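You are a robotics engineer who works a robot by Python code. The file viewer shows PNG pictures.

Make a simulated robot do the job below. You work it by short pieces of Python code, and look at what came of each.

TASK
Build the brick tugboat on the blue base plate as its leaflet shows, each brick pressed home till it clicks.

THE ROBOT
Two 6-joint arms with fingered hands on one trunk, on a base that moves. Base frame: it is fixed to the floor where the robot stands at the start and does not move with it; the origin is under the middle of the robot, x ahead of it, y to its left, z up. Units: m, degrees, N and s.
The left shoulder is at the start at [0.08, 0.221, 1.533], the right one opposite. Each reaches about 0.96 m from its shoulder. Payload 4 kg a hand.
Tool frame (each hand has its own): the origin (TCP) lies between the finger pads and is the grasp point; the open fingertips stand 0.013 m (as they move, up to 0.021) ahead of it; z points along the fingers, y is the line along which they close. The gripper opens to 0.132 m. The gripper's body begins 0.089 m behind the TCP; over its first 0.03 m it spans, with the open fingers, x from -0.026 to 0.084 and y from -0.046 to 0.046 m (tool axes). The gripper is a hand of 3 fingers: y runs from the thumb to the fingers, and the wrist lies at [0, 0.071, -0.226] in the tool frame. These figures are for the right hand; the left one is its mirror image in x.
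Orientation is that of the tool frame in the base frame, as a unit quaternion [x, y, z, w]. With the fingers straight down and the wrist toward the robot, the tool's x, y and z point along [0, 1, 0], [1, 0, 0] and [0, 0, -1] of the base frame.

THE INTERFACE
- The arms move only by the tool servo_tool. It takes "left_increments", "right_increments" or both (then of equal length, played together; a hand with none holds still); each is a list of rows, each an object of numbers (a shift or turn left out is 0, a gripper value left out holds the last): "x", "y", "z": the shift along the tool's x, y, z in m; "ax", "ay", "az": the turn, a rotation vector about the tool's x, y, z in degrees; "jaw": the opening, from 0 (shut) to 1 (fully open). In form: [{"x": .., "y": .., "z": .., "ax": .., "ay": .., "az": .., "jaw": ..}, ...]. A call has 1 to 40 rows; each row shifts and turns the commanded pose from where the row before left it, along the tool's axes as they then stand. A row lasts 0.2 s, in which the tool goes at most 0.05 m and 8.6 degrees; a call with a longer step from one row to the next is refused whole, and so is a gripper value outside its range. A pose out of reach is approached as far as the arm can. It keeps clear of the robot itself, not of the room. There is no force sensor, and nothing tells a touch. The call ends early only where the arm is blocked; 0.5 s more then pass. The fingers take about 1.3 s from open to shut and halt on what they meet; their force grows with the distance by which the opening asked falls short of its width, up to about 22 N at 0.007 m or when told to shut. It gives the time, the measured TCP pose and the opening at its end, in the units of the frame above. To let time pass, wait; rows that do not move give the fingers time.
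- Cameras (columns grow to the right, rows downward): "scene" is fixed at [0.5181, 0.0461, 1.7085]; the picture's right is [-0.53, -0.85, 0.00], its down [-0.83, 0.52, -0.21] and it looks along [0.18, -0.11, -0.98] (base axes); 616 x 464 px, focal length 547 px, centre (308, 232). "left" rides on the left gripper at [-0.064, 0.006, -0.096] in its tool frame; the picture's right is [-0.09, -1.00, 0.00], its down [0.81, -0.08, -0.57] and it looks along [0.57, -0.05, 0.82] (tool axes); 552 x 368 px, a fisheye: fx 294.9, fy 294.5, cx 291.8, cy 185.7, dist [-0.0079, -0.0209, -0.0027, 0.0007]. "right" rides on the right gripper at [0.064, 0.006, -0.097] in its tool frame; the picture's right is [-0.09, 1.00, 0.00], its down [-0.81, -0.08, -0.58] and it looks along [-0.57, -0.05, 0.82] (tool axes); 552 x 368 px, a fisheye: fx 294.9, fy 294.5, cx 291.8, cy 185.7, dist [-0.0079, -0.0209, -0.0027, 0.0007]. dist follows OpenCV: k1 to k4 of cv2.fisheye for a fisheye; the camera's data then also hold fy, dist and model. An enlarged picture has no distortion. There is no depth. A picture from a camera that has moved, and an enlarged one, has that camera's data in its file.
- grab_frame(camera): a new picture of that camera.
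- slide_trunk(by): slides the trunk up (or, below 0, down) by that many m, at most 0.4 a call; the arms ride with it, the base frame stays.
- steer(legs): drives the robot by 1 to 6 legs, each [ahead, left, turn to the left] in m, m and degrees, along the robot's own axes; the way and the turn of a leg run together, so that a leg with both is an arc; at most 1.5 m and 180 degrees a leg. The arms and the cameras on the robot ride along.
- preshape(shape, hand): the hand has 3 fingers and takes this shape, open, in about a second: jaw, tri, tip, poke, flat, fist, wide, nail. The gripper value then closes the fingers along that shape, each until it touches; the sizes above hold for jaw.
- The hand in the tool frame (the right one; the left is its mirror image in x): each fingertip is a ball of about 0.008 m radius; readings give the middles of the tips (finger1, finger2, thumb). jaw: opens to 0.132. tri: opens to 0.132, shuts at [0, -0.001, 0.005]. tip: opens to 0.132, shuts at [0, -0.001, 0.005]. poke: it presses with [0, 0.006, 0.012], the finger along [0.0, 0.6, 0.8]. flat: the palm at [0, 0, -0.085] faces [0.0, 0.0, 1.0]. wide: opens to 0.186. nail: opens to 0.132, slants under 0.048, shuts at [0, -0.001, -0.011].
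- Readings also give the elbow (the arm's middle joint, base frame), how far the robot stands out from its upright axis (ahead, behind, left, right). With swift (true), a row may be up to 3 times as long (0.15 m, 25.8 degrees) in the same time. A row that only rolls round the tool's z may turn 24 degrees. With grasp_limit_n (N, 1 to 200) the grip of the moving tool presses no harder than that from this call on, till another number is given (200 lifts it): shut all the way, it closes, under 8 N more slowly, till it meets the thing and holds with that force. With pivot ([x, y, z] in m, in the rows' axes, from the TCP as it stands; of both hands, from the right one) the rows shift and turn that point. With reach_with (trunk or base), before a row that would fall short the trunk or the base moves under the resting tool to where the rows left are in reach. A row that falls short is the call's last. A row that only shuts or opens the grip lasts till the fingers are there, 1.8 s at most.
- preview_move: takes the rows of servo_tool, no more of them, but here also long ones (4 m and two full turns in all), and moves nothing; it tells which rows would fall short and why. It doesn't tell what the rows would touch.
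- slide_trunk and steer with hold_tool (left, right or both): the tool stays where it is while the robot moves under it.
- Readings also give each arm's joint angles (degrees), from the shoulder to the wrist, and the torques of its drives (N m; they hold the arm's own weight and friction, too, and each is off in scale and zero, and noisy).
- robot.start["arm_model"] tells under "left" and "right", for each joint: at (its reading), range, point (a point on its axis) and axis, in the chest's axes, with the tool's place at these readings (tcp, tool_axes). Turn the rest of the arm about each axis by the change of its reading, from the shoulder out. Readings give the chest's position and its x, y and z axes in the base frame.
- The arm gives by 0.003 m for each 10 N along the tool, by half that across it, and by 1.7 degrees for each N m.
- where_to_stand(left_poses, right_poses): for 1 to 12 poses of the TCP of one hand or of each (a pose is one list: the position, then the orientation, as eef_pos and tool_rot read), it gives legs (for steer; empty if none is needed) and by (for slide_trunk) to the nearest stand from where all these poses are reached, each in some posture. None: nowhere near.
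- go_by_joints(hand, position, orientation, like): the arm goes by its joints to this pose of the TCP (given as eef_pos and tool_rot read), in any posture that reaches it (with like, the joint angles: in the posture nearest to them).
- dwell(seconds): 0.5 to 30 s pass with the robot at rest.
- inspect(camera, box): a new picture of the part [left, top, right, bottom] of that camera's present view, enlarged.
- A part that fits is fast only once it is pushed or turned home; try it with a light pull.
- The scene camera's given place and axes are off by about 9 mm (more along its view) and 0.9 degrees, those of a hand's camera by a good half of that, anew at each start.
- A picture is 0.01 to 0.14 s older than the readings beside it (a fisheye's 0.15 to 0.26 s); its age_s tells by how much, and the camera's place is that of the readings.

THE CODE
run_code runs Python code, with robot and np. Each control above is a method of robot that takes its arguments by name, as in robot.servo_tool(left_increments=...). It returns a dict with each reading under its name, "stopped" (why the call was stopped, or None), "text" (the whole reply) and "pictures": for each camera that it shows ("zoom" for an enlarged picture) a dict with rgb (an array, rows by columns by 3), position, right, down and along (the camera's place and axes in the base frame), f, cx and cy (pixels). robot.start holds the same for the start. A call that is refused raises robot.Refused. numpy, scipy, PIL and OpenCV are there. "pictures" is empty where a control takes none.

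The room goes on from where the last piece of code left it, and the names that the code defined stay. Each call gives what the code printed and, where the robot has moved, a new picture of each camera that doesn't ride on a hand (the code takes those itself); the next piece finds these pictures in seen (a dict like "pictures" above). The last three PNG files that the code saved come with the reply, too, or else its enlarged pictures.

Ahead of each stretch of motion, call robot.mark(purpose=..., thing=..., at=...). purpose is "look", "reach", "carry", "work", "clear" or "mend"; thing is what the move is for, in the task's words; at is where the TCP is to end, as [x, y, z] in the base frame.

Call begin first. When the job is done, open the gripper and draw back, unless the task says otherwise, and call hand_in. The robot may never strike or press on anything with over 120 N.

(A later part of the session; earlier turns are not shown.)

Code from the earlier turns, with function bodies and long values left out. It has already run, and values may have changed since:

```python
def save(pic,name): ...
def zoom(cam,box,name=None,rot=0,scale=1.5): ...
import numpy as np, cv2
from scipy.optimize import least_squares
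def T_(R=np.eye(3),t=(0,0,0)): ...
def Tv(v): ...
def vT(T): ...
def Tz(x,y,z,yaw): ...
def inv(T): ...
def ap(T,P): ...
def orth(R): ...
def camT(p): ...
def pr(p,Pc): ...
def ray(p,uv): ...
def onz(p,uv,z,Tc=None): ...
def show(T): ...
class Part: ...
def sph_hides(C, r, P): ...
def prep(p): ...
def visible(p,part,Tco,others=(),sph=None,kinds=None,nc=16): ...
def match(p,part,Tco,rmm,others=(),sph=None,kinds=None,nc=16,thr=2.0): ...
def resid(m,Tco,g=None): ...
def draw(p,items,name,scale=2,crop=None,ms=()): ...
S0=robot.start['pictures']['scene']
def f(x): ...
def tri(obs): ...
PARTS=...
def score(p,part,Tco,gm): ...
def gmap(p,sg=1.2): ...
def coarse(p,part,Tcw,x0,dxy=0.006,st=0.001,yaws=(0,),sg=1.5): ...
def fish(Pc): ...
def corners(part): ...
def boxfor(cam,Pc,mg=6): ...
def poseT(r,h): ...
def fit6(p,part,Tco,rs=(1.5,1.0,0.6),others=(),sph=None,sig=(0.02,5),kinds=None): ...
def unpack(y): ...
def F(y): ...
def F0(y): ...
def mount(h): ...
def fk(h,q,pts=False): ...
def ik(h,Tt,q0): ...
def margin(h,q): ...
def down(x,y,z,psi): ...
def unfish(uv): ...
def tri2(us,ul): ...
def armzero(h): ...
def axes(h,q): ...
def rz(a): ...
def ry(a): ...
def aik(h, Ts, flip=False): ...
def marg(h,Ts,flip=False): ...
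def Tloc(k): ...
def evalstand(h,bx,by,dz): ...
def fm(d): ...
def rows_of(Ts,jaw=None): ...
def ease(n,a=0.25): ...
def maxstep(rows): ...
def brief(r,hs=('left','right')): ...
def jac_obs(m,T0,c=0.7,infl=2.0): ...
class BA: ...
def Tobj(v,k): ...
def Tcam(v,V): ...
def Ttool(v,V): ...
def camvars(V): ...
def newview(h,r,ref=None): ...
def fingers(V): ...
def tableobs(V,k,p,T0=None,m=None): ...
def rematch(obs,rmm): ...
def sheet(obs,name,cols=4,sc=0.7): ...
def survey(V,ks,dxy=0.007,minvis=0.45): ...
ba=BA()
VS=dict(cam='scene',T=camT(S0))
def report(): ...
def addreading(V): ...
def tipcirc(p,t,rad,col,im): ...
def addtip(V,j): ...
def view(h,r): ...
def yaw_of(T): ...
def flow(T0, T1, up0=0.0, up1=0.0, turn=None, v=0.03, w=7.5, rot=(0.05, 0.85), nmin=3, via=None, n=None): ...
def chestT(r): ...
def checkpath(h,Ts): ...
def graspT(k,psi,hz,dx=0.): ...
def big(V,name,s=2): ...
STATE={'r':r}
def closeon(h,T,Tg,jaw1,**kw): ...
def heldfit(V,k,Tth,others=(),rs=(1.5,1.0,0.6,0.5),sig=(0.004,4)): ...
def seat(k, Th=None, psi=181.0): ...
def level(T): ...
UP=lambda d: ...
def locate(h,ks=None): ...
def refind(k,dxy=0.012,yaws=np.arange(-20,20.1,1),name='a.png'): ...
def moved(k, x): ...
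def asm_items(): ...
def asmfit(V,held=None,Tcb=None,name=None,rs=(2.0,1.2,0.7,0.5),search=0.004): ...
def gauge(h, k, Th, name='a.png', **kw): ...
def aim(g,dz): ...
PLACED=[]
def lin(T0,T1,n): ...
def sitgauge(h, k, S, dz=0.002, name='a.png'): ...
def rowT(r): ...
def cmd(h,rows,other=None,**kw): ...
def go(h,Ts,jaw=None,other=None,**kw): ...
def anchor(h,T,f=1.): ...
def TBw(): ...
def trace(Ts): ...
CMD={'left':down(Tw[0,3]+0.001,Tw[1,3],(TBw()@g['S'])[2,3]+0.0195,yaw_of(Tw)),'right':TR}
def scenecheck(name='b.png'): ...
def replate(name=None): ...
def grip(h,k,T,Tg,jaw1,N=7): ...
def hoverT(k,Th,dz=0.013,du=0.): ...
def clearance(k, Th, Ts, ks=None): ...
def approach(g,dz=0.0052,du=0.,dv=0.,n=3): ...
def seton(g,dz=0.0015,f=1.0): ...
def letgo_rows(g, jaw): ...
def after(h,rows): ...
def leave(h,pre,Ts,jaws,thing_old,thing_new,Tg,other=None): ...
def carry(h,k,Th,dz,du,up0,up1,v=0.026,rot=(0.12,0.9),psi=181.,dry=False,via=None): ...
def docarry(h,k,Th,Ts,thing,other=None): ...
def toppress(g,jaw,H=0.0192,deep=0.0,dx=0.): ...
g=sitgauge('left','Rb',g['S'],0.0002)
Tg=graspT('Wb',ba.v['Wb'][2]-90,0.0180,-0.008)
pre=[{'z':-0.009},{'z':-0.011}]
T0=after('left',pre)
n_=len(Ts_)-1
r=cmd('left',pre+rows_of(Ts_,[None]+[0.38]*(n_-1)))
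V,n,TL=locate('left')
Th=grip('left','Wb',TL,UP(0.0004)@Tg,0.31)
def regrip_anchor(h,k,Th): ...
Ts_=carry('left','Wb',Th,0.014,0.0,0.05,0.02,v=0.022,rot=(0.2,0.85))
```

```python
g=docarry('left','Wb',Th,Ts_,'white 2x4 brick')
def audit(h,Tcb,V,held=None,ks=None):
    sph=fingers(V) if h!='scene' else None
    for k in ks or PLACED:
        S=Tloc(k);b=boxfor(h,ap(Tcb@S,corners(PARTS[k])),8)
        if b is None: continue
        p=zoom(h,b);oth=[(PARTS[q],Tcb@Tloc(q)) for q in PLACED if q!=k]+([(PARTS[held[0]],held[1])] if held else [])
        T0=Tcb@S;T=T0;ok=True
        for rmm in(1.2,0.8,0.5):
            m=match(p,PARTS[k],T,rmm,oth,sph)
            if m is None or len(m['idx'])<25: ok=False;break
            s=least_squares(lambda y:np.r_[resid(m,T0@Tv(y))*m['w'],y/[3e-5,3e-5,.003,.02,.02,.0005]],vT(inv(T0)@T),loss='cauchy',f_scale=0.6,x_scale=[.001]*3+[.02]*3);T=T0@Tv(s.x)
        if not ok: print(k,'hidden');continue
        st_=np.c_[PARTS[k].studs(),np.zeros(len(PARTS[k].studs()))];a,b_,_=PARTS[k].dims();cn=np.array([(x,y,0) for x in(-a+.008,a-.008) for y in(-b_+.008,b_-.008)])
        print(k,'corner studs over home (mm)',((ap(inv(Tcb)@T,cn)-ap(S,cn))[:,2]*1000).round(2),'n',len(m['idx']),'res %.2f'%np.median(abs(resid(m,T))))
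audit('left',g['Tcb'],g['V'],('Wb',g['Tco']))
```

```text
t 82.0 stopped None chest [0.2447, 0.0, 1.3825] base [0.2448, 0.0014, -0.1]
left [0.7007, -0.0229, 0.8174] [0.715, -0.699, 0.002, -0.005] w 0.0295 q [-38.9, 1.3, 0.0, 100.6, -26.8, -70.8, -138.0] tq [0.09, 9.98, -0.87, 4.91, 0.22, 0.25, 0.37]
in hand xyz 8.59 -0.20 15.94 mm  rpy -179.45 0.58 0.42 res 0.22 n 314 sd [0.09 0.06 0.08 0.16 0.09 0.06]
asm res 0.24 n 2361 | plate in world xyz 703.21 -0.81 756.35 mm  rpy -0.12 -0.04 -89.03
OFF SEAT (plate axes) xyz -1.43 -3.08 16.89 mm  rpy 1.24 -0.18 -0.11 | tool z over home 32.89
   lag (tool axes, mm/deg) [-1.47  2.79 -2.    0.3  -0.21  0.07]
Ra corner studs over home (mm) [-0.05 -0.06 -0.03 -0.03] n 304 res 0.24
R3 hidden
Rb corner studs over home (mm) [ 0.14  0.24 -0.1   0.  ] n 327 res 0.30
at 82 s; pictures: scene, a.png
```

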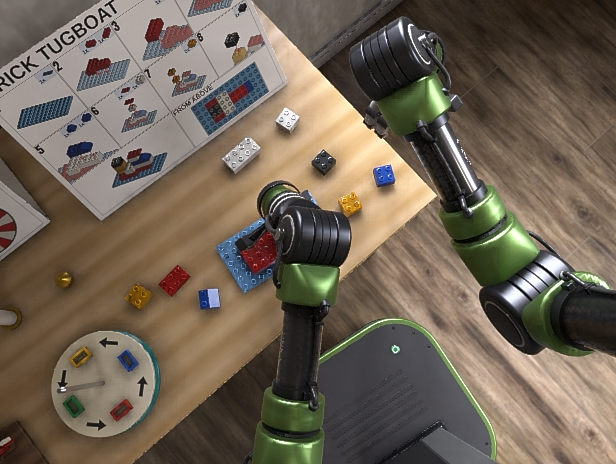

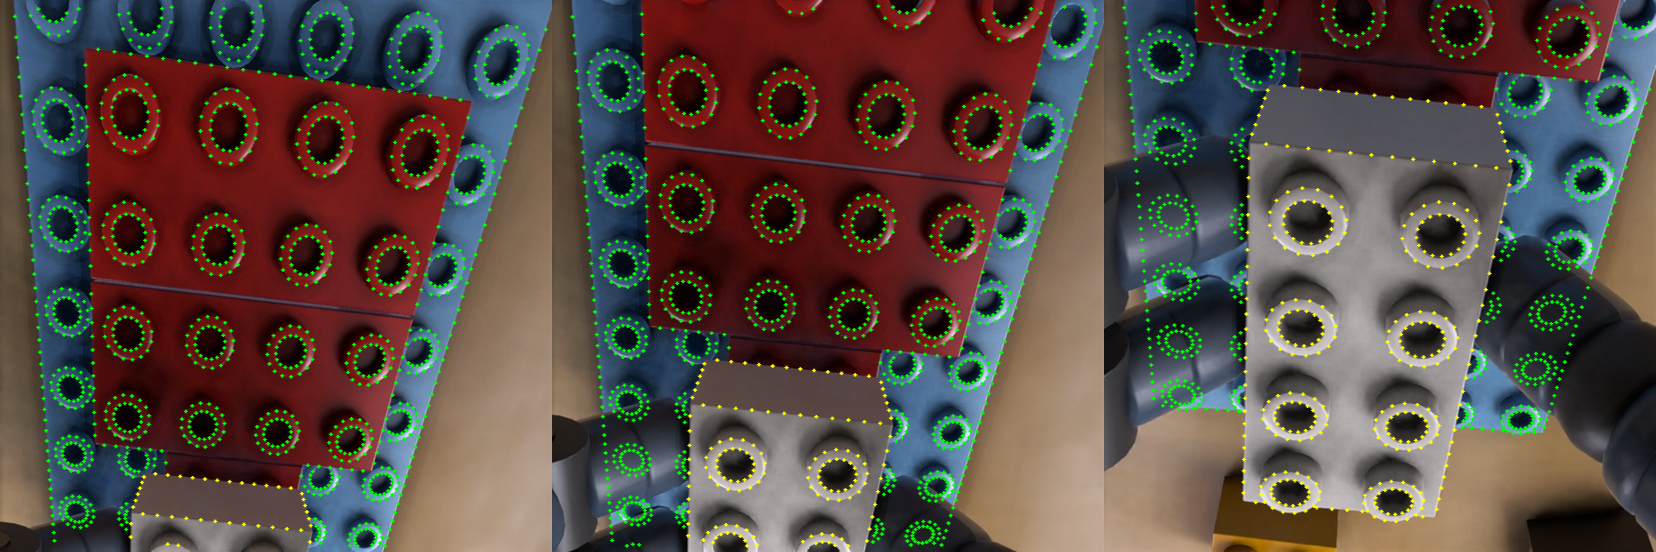

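```python
g=approach(g,0.0058,0.0)
```

```text
t 82.9 stopped None chest [0.2447, -0.0001, 1.3826] base [0.2448, 0.0014, -0.1]
left [0.7032, -0.0246, 0.8051] [0.715, -0.7, -0.005, 0.0] w 0.0296 q [-38.5, 2.4, 0.0, 97.8, -26.1, -69.9, -137.9] tq [0.16, 8.96, -0.84, 3.67, 0.39, -0.15, 0.36]
in hand xyz 8.56 -0.23 15.86 mm  rpy -179.43 0.60 0.42 res 0.21 n 307 sd [0.09 0.06 0.08 0.17 0.09 0.06]
asm res 0.25 n 2297 | plate in world xyz 701.42 -0.97 757.86 mm  rpy -0.60 -0.12 -89.00
OFF SEAT (plate axes) xyz 1.76 1.09 6.10 mm  rpy 0.60 -0.03 -0.15 | tool z over home 22.04
   lag (tool axes, mm/deg) [ 1.79 -0.91 -0.24  0.59  0.01  0.13]
at 83 s; pictures: scene, a.png
```

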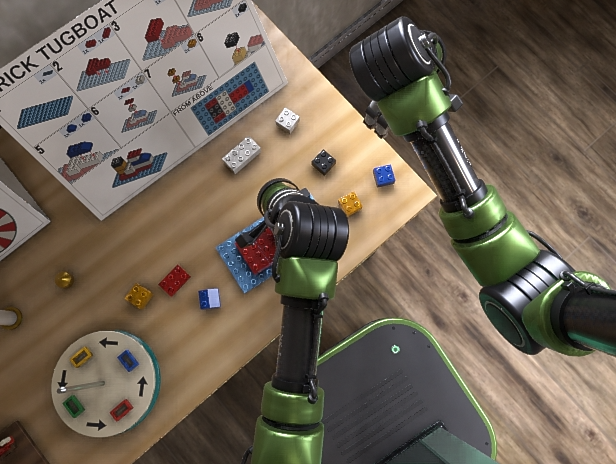

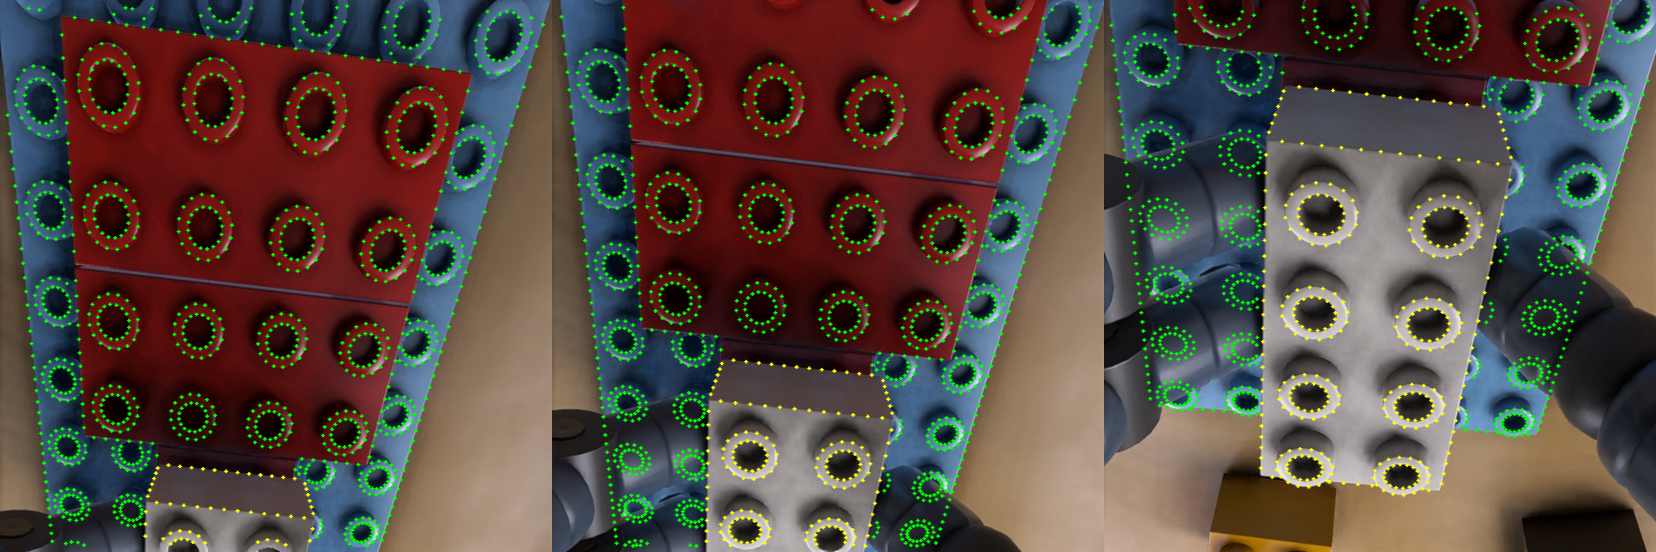

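```python
g2=gauge('left','Wb',g['Th']);print(g2['V']['frame']['age_s'], g['V']['frame']['age_s'])
r=robot.grab_frame(camera='left');print(r['text'],r['taken'])
```

```text
in hand xyz 8.56 -0.23 15.86 mm  rpy -179.43 0.60 0.42 res 0.24 n 307 sd [0.09 0.06 0.09 0.17 0.09 0.06]
asm res 0.25 n 2298 | plate in world xyz 701.42 -0.97 757.85 mm  rpy -0.60 -0.12 -89.00
OFF SEAT (plate axes) xyz 1.75 1.09 6.10 mm  rpy 0.60 -0.02 -0.14 | tool z over home 22.04
0.205 0.205
taken
at 83 s; pictures: a.png
```

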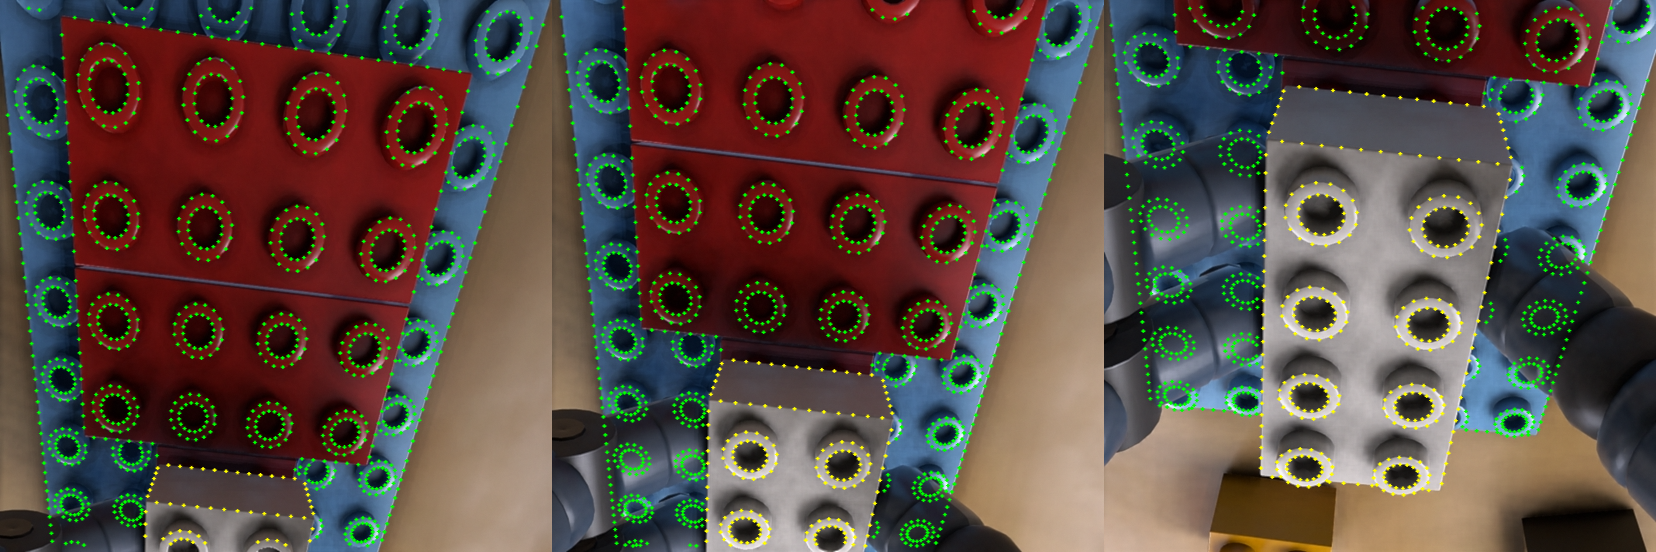

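```python
HOLD=[{'z':0.0}]
r=cmd('left',HOLD)
g=gauge('left','Wb',g['Th'])
```

```text
t 83.2 stopped None chest [0.2444, -0.0001, 1.3826] base [0.2448, 0.0014, -0.1]
left [0.7031, -0.0245, 0.8051] [0.715, -0.699, -0.006, 0.0] w 0.0296 q [-38.4, 2.5, 0.0, 97.7, -26.0, -70.0, -138.0] tq [-0.24, 8.79, -0.9, 3.97, 0.32, -0.21, 0.32]
in hand xyz 8.58 -0.26 15.55 mm  rpy -179.42 0.37 0.44 res 0.20 n 307 sd [0.09 0.06 0.08 0.16 0.09 0.06]
asm res 0.25 n 2288 | plate in world xyz 701.80 -0.68 760.17 mm  rpy -0.12 0.03 -88.98
OFF SEAT (plate axes) xyz 1.86 0.82 4.15 mm  rpy 0.10 0.07 -0.17 | tool z over home 19.76
at 83 s; pictures: scene, a.png
```

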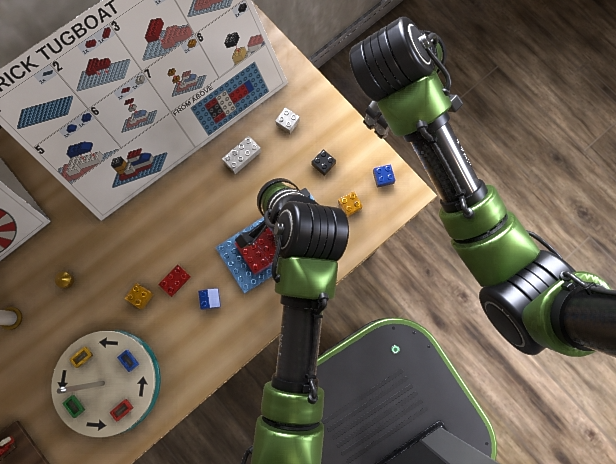

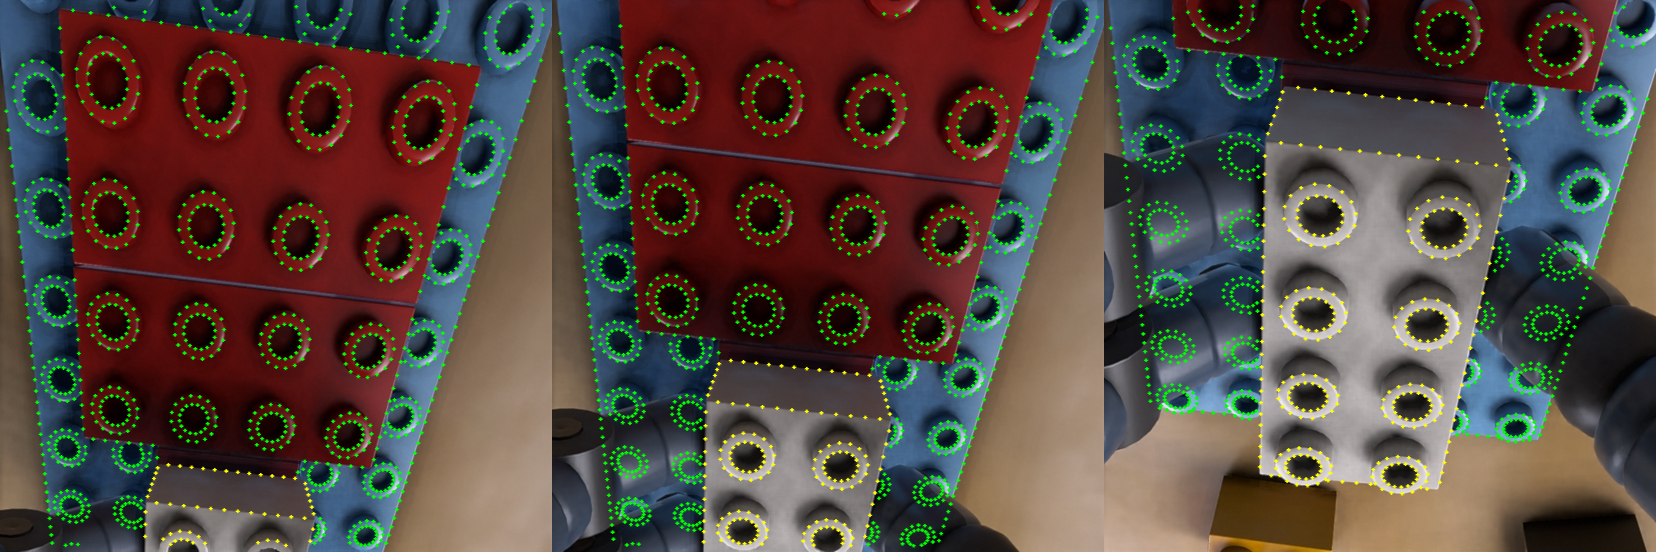

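```python
def rest(h):
    r=robot.servo_tool(**{h+'_increments':HOLD});STATE['r']=r;return r
robot.mark(purpose='work',thing='white 2x4 brick',at=(seat('Wb',g['Th'])@inv(g['Th']))[:3,3].tolist())
anchor('left',UP(-0.0013)@TBw()@g['Tt'])
T0=g['Tt'];T1=T_(t=(-0.0017,-0.0007,0.0015))@T0
r=go('left',[T0,T1,UP(-0.001)@T1,UP(-0.003)@T1,UP(-0.005)@T1]);rest('left')
g=gauge('left','Wb',g['Th'])
```

```text
lag (tool axes, mm/deg) [ 0.08  0.16  3.58 -0.52  0.13  0.01]
t 84.3 stopped None chest [0.2446, -0.0007, 1.3828] base [0.2448, 0.0014, -0.1]
left [0.7034, -0.0221, 0.8046] [0.715, -0.699, -0.006, 0.0] w 0.0287 q [-38.1, 2.3, 0.0, 97.6, -25.9, -69.5, -138.1] tq [0.1, 7.35, -1.04, 2.29, 0.29, 0.36, 0.49]
in hand xyz 8.53 0.11 14.93 mm  rpy -179.80 0.35 0.33 res 0.22 n 310 sd [0.09 0.06 0.08 0.16 0.09 0.06]
asm res 0.26 n 2243 | plate in world xyz 701.91 1.59 760.02 mm  rpy -0.08 0.10 -89.07
OFF SEAT (plate axes) xyz -0.04 -0.03 3.12 mm  rpy -0.22 0.06 -0.04 | tool z over home 18.11
at 85 s; pictures: scene, a.png
```

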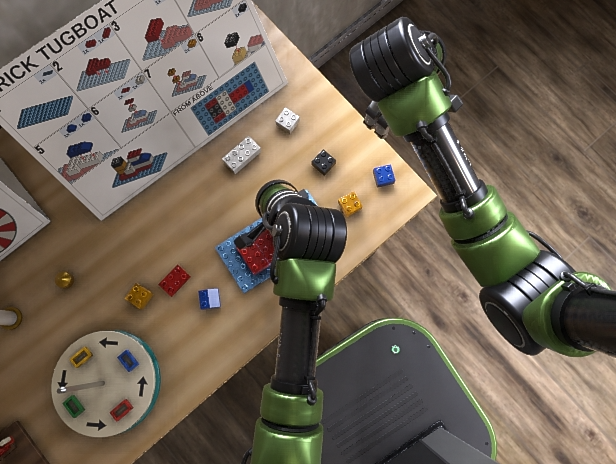

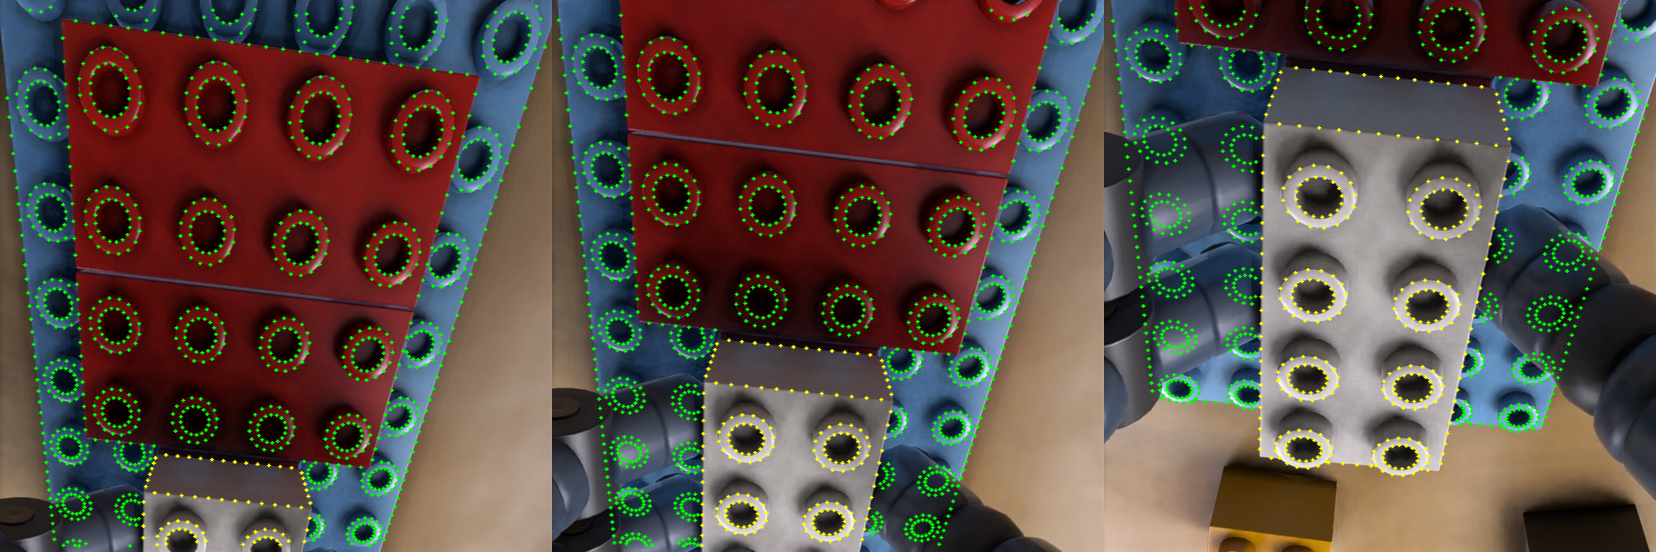

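```python
def press(g,d,N=20):
    h=g['h'];n=max(2,int(np.ceil(d/0.004)));f=np.r_[0.55,np.ones(n-1)];f/=f.sum()
    r=cmd(h,[{'z':float(d*x)} for x in f],grasp_limit_n=N);rest(h);print(r[h+'_fingertips'])
    g=gauge(h,g['k'],g['Th'],rs=(2.5,1.5,1.0,0.6,0.5))
    a,b_,_=PARTS[g['k']].dims();cn=np.array([(x,y,0) for x in(-a+.008,a-.008) for y in(-b_+.008,b_-.008)])
    print('corner studs over home (mm)',((ap(g['Tb'],cn)-ap(g['S'],cn))[:,2]*1000).round(2));return g
g=press(g,0.015)
```

```text
t 85.8 stopped None chest [0.2414, 0.0004, 1.3822] base [0.2448, 0.0015, -0.1]
left [0.7028, -0.0226, 0.7984] [0.715, -0.699, -0.002, 0.0] w 0.031 q [-38.0, 2.3, 0.0, 96.4, -26.0, -68.3, -137.6] tq [0.06, 0.82, -0.94, -5.03, 1.46, -0.25, 0.54]
[[-0.0131, 0.0225, 0.0041], [0.0116, 0.0223, 0.0037], [0.0004, -0.0211, 0.0021]]
in hand xyz 8.37 0.61 12.33 mm  rpy -179.45 0.25 0.29 res 0.23 n 292 sd [0.13 0.06 0.11 0.16 0.11 0.06]
asm res 0.26 n 2182 | plate in world xyz 702.34 1.88 759.78 mm  rpy -0.06 -0.01 -89.00
OFF SEAT (plate axes) xyz 0.03 0.01 -0.08 mm  rpy 0.28 0.03 -0.03 | tool z over home 12.29
corner studs over home (mm) [-0.11 -0.03 -0.13 -0.06]
at 86 s; pictures: scene, a.png
```

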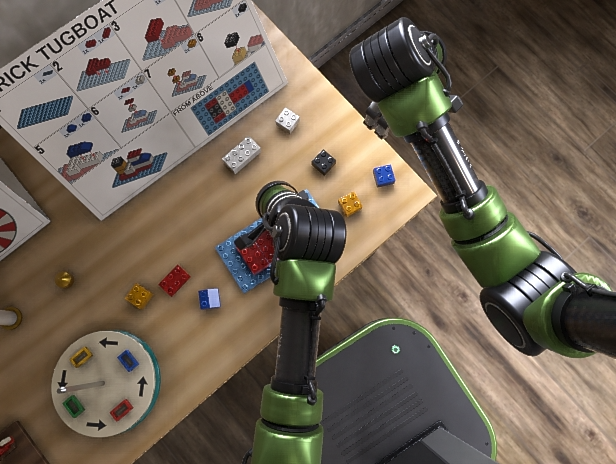

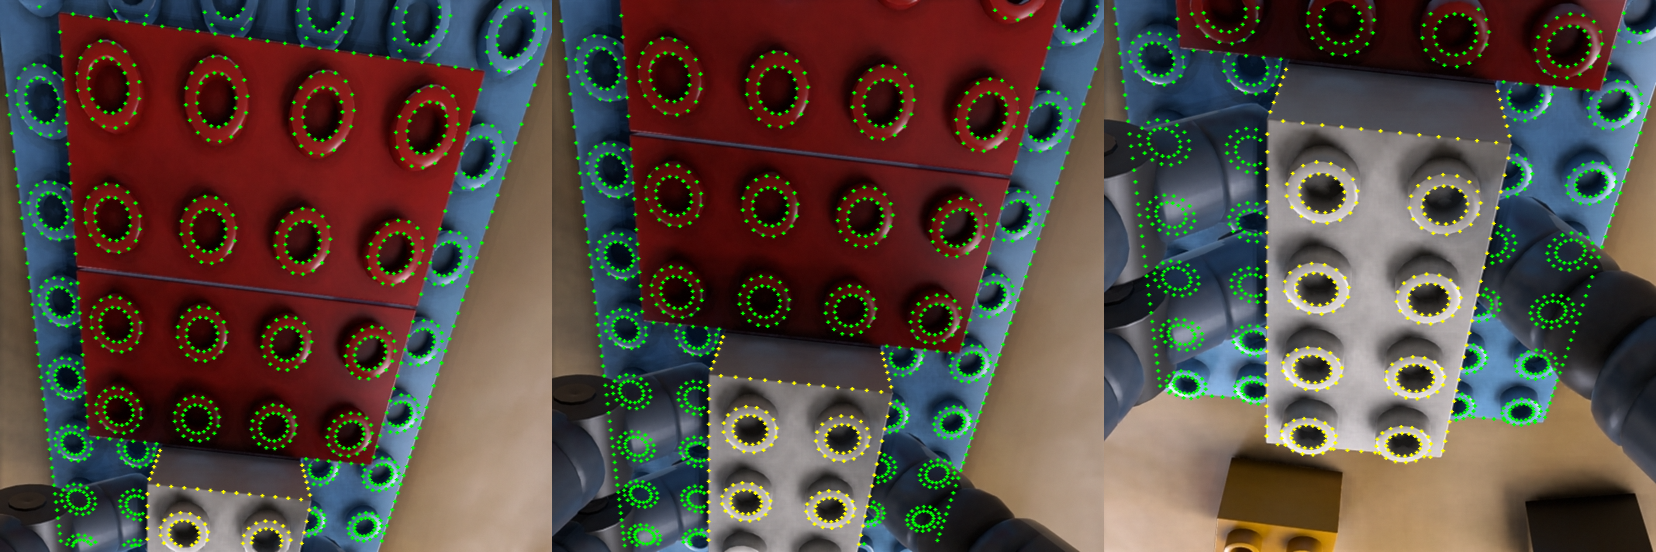

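```python
PLACED.append('Wb')
pre=letgo_rows(g,0.37);T0=after('left',pre)
Tpark=down(0.65,0.46,0.90,-118)
TsL=flow(T0,Tpark,0.055,0,v=0.04,rot=(0.15,0.95));checkpath('left',TsL);trace(TsL)
V,n,TR=locate('right',['B','Y1','W']);anchor('right',TR)
Tg=graspT('Wa',ba.v['Wa'][2]+180,0.0190)
TsR=flow(CMD['right'],UP(0.0015)@Tg,0,0.05,n=len(TsL)-1,rot=(0.1,0.8));checkpath('right',TsR);trace(TsR);print(maxstep(rows_of(TsR)))
n_=len(TsL)-1
print(robot.preview_move(left_increments=pre+rows_of(TsL),right_increments=[{'z':0.}]*len(pre)+rows_of(TsR,[0.62]*n_))['text'][:400])
```

```text
unload 13.3 mm
left rows 17 margin 20.3 at 17 q [30.0, -2.0, 0.0, 118.0, -20.0, -82.0, -152.0]
[[0.703, -0.022, 0.8], [0.703, -0.022, 0.811], [0.702, -0.012, 0.828], [0.699, 0.016, 0.843], [0.695, 0.054, 0.855], [0.691, 0.091, 0.863], [0.687, 0.127, 0.869], [0.683, 0.162, 0.873], [0.679, 0.195, 0.877], [0.676, 0.228, 0.881], [0.672, 0.261, 0.884], [0.668, 0.294, 0.888], [0.664, 0.329, 0.89], [0.66, 0.365, 0.893], [0.657, 0.401, 0.896], [0.653, 0.429, 0.898], [0.651, 0.45, 0.899], [0.65, 0.46, 0.9]]
tool xyz 757.37 -271.67 902.20 mm  rpy -179.66 0.02 -165.04 psi 104.96 sd [0.16 0.11 0.21 0.06 0.07 0.02] ['B', 'Y1']
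   lag (tool axes, mm/deg) [ 1.64  0.88  0.52  0.07 -0.14  0.03]
right rows 17 margin 8.4 at 17 q [-26.0, 42.0, 0.0, 34.0, -38.0, -89.0, -69.0]
[[0.757, -0.272, 0.902], [0.76, -0.267, 0.901], [0.764, -0.257, 0.899], [0.77, -0.243, 0.895], [0.779, -0.224, 0.89], [0.788, -0.204, 0.885], [0.797, -0.184, 0.879], [0.806, -0.165, 0.873], [0.815, -0.145, 0.867], [0.824, -0.125, 0.861], [0.833, -0.106, 0.853], [0.841, -0.087, 0.845], [0.85, -0.068, 0.836], [0.858, -0.05, 0.825], [0.865, -0.036, 0.811], [0.868, -0.029, 0.797], [0.868, -0.028, 0.786], [0.868, -0.028, 0.781]]
(np.float64(0.0226), np.float64(0.58))
every row is in reach
left fingertips at the last pose, as now bent (base frame): [[0.629, 0.447, 0.897], [0.651, 0.435, 0.897], [0.66, 0.479, 0.899]]
right fingertips at the last pose, as now bent (base frame): [[0.848, 0.023, 0.774], [0.872, 0.027, 0.774], [0.88, -0.082, 0.775]]
at 86 s; pictures: scene, 387_zoom.png, 388_zoom.png
```

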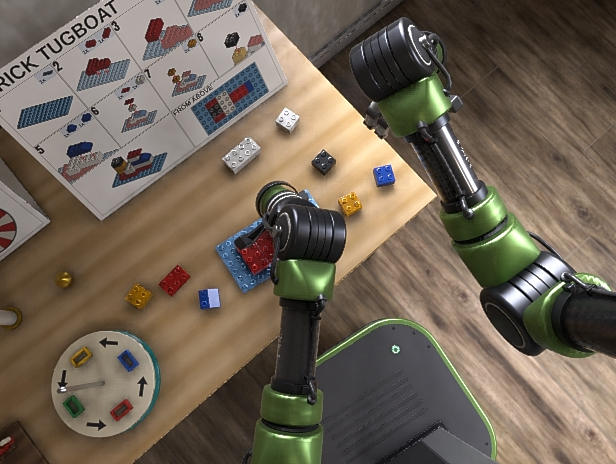

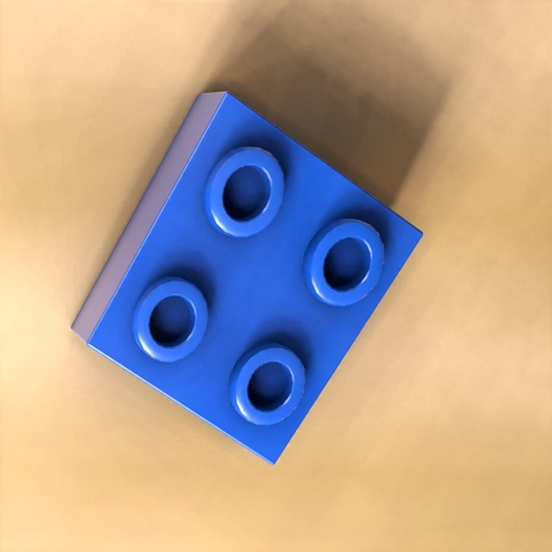

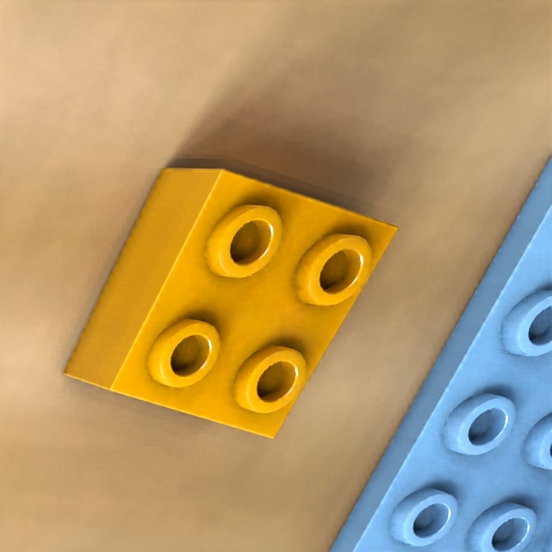

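```python
p=zoom('scene',[0,300,200,450],'a.png',0,1.5)
Tsc=Tcam(ba.v,VS);b=onz(S0,(103,383),0.785,Tsc);d=Tsc[:3,:3]@ray(S0,(59,390));t=np.linalg.norm(b[:2]-Tsc[:2,3])/np.linalg.norm(d[:2]);print('pole foot',b.round(3),'top',(Tsc[:3,3]+t*d).round(3))
for P in((0.62,0.45,1.04,-115),(0.58,0.45,1.04,-110),(0.66,0.45,1.03,-115),(0.72,0.45,1.03,-115),(0.55,0.48,1.02,-95)):
    m,q=marg('left',(inv(chestT(STATE['r']))@down(*P))[None]);print(P,m.round(1),q.round(0))
```

```text
pole foot [0.648 0.364 0.785] top [0.649 0.364 0.944]
(0.62, 0.45, 1.04, -115) [7.9] [[  31.    7.    0.  136.  -22. -107. -159.]]
(0.58, 0.45, 1.04, -110) [5.9] [[  34.    3.    0.  141.  -23. -109. -159.]]
(0.66, 0.45, 1.03, -115) [10.4] [[  28.   10.    0.  129.  -24. -105. -156.]]
(0.72, 0.45, 1.03, -115) [12.2] [[  24.   17.    0.  119.  -26. -103. -152.]]
(0.55, 0.48, 1.02, -95) [7.8] [[  40.    1.    0.  139.  -29. -107. -151.]]
at 86 s; pictures: a.png
```

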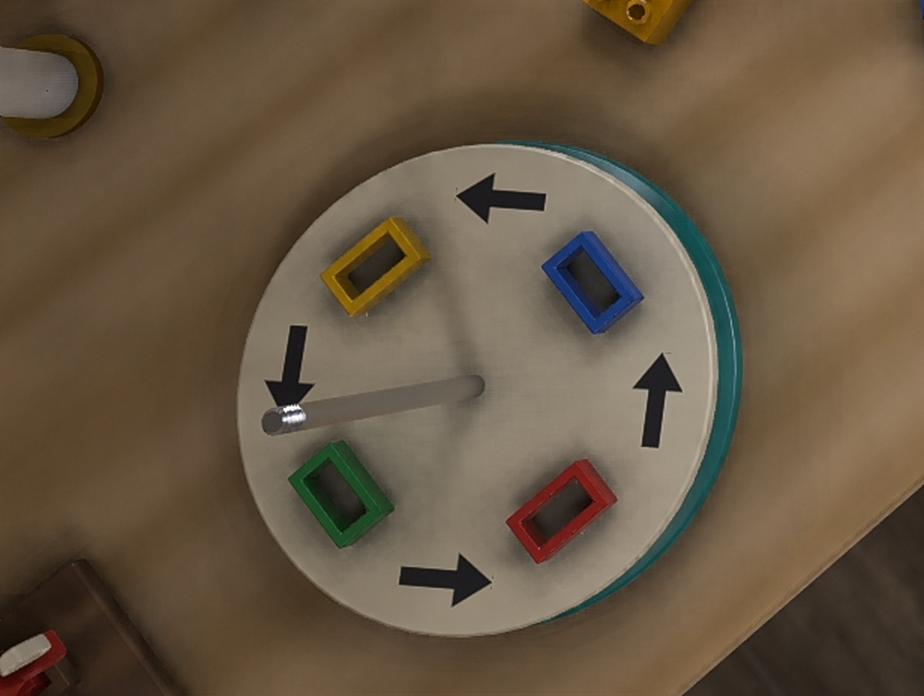

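```python
Tpark=down(0.71,0.45,1.035,-115)
TsL=flow(T0,Tpark,0.07,0,v=0.042,rot=(0.3,0.98),via=[(0.71,0.13,1.0),(0.71,0.28,1.04)]);checkpath('left',TsL);trace(TsL)
n_=len(TsL)-1
TsR=flow(CMD['right'],UP(0.0015)@Tg,0,0.05,n=n_,rot=(0.1,0.8))
pv=robot.preview_move(left_increments=pre+rows_of(TsL),right_increments=[{'z':0.}]*len(pre)+rows_of(TsR,[0.62]*n_))['text'];print(pv[:60])
assert pv.startswith('every row')
robot.mark(purpose='clear',thing='white 2x4 brick',at=T0[:3,3].tolist())
cmd('left',pre)
robot.mark(purpose='reach',thing='second white 2x4 brick',at=Tg[:3,3].tolist())
r=go('right',TsR,0.62,other=('left',rows_of(TsL)));rest('right')
V,n,TR=locate('right');anchor('right',TR);print('off goal',show(inv(Tg)@TR));big(V,'a.png',1.5);print(r['right_fingertips'])
replate('b.png')
```

```text
left rows 21 margin 8.4 at 16 q [11.0, 11.0, 0.0, 129.0, -27.0, -107.0, -153.0]
[[0.703, -0.022, 0.8], [0.703, -0.022, 0.809], [0.703, -0.022, 0.826], [0.703, -0.02, 0.85], [0.704, -0.008, 0.88], [0.705, 0.018, 0.911], [0.706, 0.05, 0.938], [0.707, 0.082, 0.959], [0.708, 0.112, 0.976], [0.709, 0.141, 0.991], [0.709, 0.17, 1.003], [0.71, 0.198, 1.013], [0.71, 0.226, 1.02], [0.71, 0.255, 1.026], [0.71, 0.284, 1.03], [0.71, 0.314, 1.033], [0.71, 0.345, 1.035], [0.71, 0.376, 1.036], [0.71, 0.404, 1.036], [0.71, 0.425, 1.036], [0.71, 0.441, 1.035], [0.71, 0.45, 1.035]]
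every row is in reach
left fingertips at the last pose, as n
t 88.1 stopped None chest [0.2459, -0.0024, 1.3828] base [0.2448, 0.0015, -0.1]
left [0.7035, -0.023, 0.7999] [0.715, -0.699, -0.005, 0.001] w 0.0489 q [-38.2, 2.2, 0.0, 97.2, -26.1, -69.1, -137.8] tq [-0.53, 10.21, -1.05, 4.96, 0.03, 0.02, 0.37]
t 93.5 stopped None chest [0.247, 0.0012, 1.3823] base [0.2448, 0.0014, -0.1]
right [0.8701, -0.0285, 0.781] [-0.092, 0.996, 0.0, -0.001] w 0.0818 q [-26.2, 39.5, 0.0, 38.2, -38.3, -90.3, -70.3] tq [0.22, 18.41, -0.31, 6.1, -0.45, -0.22, 0.06]
left [0.7095, 0.451, 1.0366] [0.976, -0.217, 0.001, -0.001] w 0.0491 q [25.0, 15.4, 0.0, 123.3, -25.2, -104.2, -153.9] tq [-0.48, 12.28, -0.89, 3.17, 0.18, 0.23, 0.39]
tool xyz 870.45 -28.41 779.84 mm  rpy -179.91 -0.14 -169.36 psi 100.64 sd [0.04 0.02 0.07 0.04 0.06 0.02] ['Wa', 'W']
   lag (tool axes, mm/deg) [-2.18 -0.86  0.73  0.09  0.14 -0.15]
off goal xyz -2.18 -0.86 -0.77 mm  rpy 0.09 0.14 -0.15
[[0.0121, 0.0482, 0.006], [-0.0115, 0.0478, 0.0059], [0.0001, -0.0497, 0.004]]
plate was [ 7.02700e-01  1.20000e-03 -8.90327e+01] now [ 7.03000e-01  2.40000e-03 -8.90526e+01] res 0.22
at 94 s; pictures: scene, a.png, b.png
```

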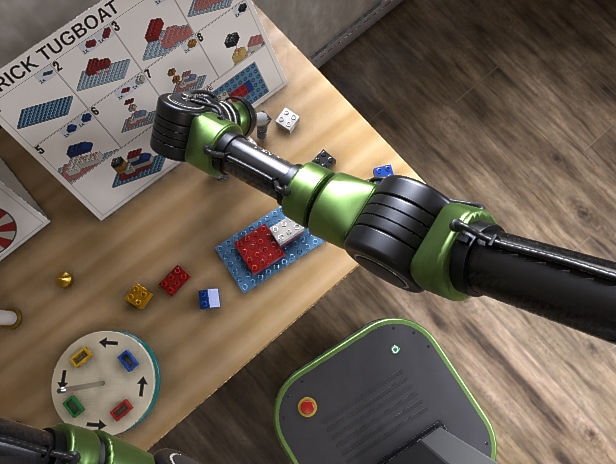

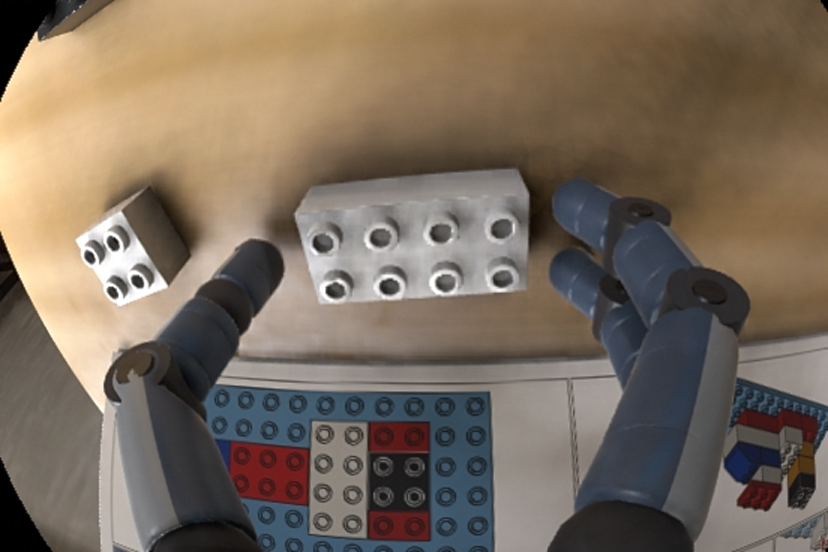

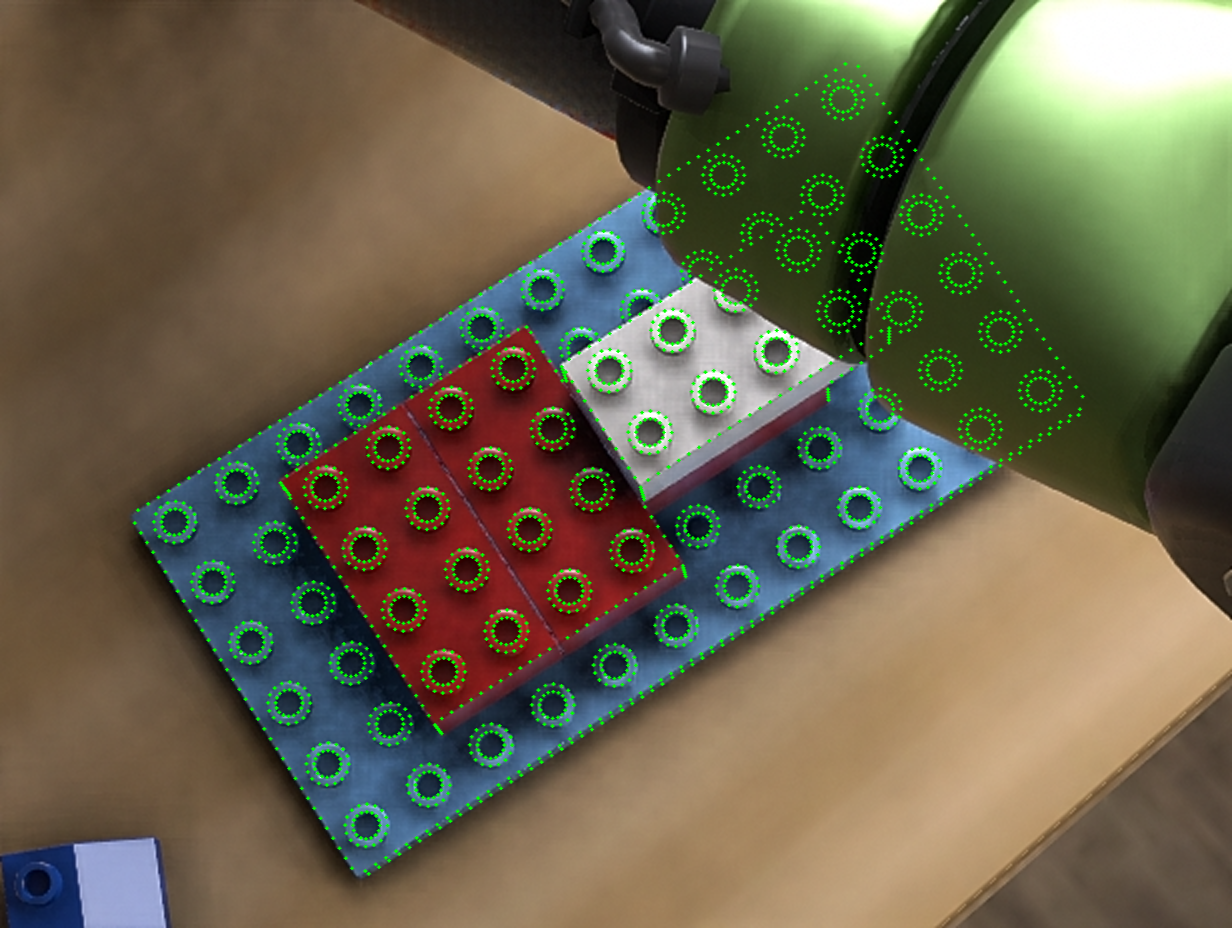

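```python
Th=grip('right','Wa',TR,UP(0.0003)@Tg,0.55)
regrip_anchor('right','Wa',Th)
Ts_=carry('right','Wa',Th,0.014,-0.004,0.055,0.032,v=0.026,rot=(0.12,0.88));trace(Ts_)
```

```text
t 95.6 stopped None chest [0.2471, 0.0013, 1.3823] base [0.2448, 0.0014, -0.1]
right [0.8672, -0.0281, 0.7796] [-0.092, 0.996, 0.0, -0.001] w 0.0593 q [-26.4, 39.1, 0.0, 38.8, -38.2, -90.5, -70.3] tq [-0.12, 18.68, -0.63, 5.68, -0.47, -0.3, 0.07]
[[0.012, 0.0391, 0.0046], [-0.0119, 0.0385, 0.0048], [0.0002, -0.0387, 0.0049]]
in hand xyz -0.12 0.99 18.15 mm  rpy -179.77 -0.15 -89.91 res 0.22 n 336 sd [0.06 0.07 0.09 0.13 0.17 0.11]
right rows 16 margin 11.9 at 0 q [-26.0, 40.0, 0.0, 37.0, -38.0, -90.0, -70.0]
least gap 4.6 mm to Wb at row 13
[[0.868, -0.028, 0.779], [0.868, -0.028, 0.786], [0.868, -0.028, 0.8], [0.865, -0.027, 0.818], [0.854, -0.024, 0.833], [0.839, -0.02, 0.841], [0.825, -0.015, 0.845], [0.811, -0.011, 0.848], [0.797, -0.007, 0.85], [0.784, -0.002, 0.851], [0.77, 0.002, 0.852], [0.755, 0.007, 0.852], [0.738, 0.012, 0.852], [0.72, 0.017, 0.849], [0.706, 0.022, 0.839], [0.704, 0.022, 0.825], [0.704, 0.022, 0.818]]
at 96 s; pictures: scene, a.png
```

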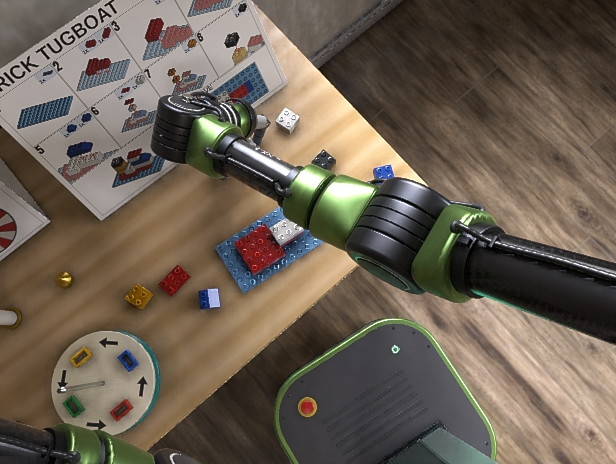

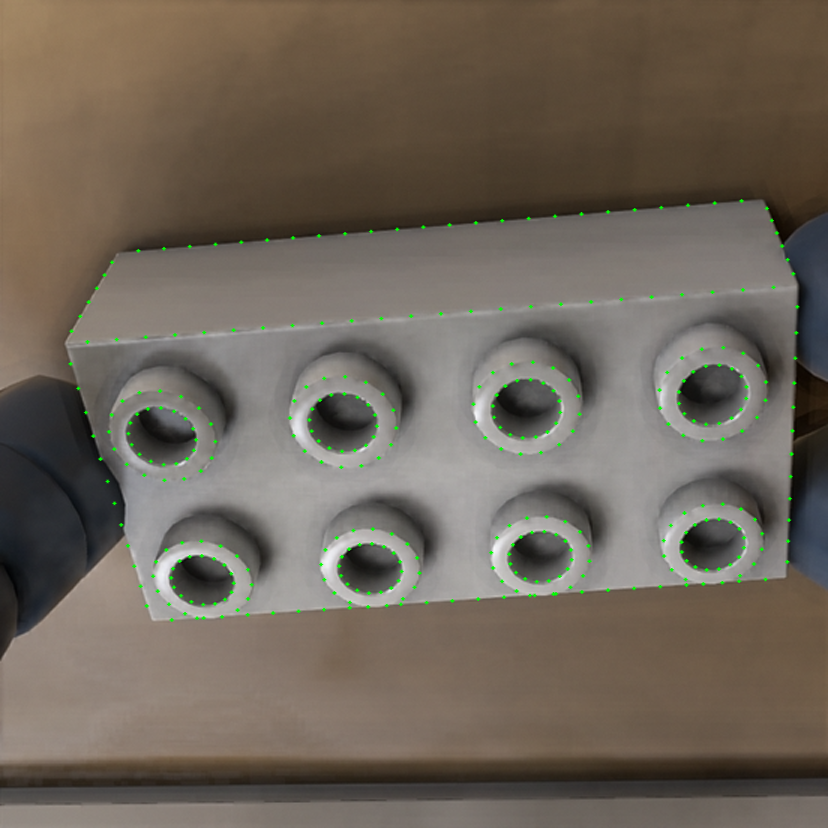

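```python
def docarry(h,k,Th,Ts,thing,other=None):
    robot.mark(purpose='carry',thing=thing,at=(seat(k,Th,yaw_of(Ts[-1]))@inv(Th))[:3,3].tolist())
    r=go(h,Ts,None,other)
    if r[h+'_gripper_width']<0.02: print('EMPTY');return None
    rest(h);g=gauge(h,k,Th);anchor(h,TBw()@g['Tt']);return g
def approach(g,dz=0.0058,du=0.,dv=0.,n=3):
    T0=g['Tt'];T1=T_(t=(du,dv,0))@aim(g,dz);Ts=lin(T0,T1,n);fl=np.minimum(1,np.linspace(0,1,n+1)*1.5);fz=ease(n)
    for T,a,b in zip(Ts,fl,fz): T[:2,3]=T0[:2,3]+(T1[:2,3]-T0[:2,3])*a;T[2,3]=T0[2,3]+(T1[2,3]-T0[2,3])*b
    r=go(g['h'],Ts);rest(g['h']);g2=gauge(g['h'],g['k'],g['Th']);anchor(g['h'],TBw()@g2['Tt']);return g2
def seton(g,dz=0.0005,f=0.9):
    T0=g['Tt'];T1=aim(g,dz);T1[:2,3]=T0[:2,3]+f*(T1[:2,3]-T0[:2,3])
    Ta=T1.copy();Ta[2,3]=T0[2,3]-min(0.0006,max(0,g['E'][2,3]-0.005));Tb=T1.copy();Tb[2,3]=(Ta[2,3]+T1[2,3])/2
    r=go(g['h'],[T0,Ta,Tb,T1]);rest(g['h']);return gauge(g['h'],g['k'],g['Th'])
g=docarry('right','Wa',Th,Ts_,'second white 2x4 brick')
```

```text
t 99.2 stopped None chest [0.2453, 0.001, 1.3821] base [0.2448, 0.0014, -0.1]
right [0.7031, 0.0226, 0.818] [0.712, -0.702, 0.0, 0.002] w 0.0593 q [-38.3, 1.8, 0.0, 100.6, -24.4, -70.4, -141.2] tq [-0.31, 9.24, -0.41, 6.94, -0.4, 0.38, 0.2]
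in hand xyz -0.16 0.88 18.16 mm  rpy -179.83 -0.35 -89.93 res 0.18 n 330 sd [0.07 0.07 0.09 0.13 0.17 0.11]
asm res 0.23 n 2352 | plate in world xyz 701.79 2.41 760.51 mm  rpy 0.03 0.01 -89.17
OFF SEAT (plate axes) xyz -4.98 -0.52 14.70 mm  rpy -0.36 0.04 -0.08 | tool z over home 32.85
   lag (tool axes, mm/deg) [-0.91  0.59 -0.7  -0.17 -0.09  0.1 ]
at 100 s; pictures: scene, a.png
```

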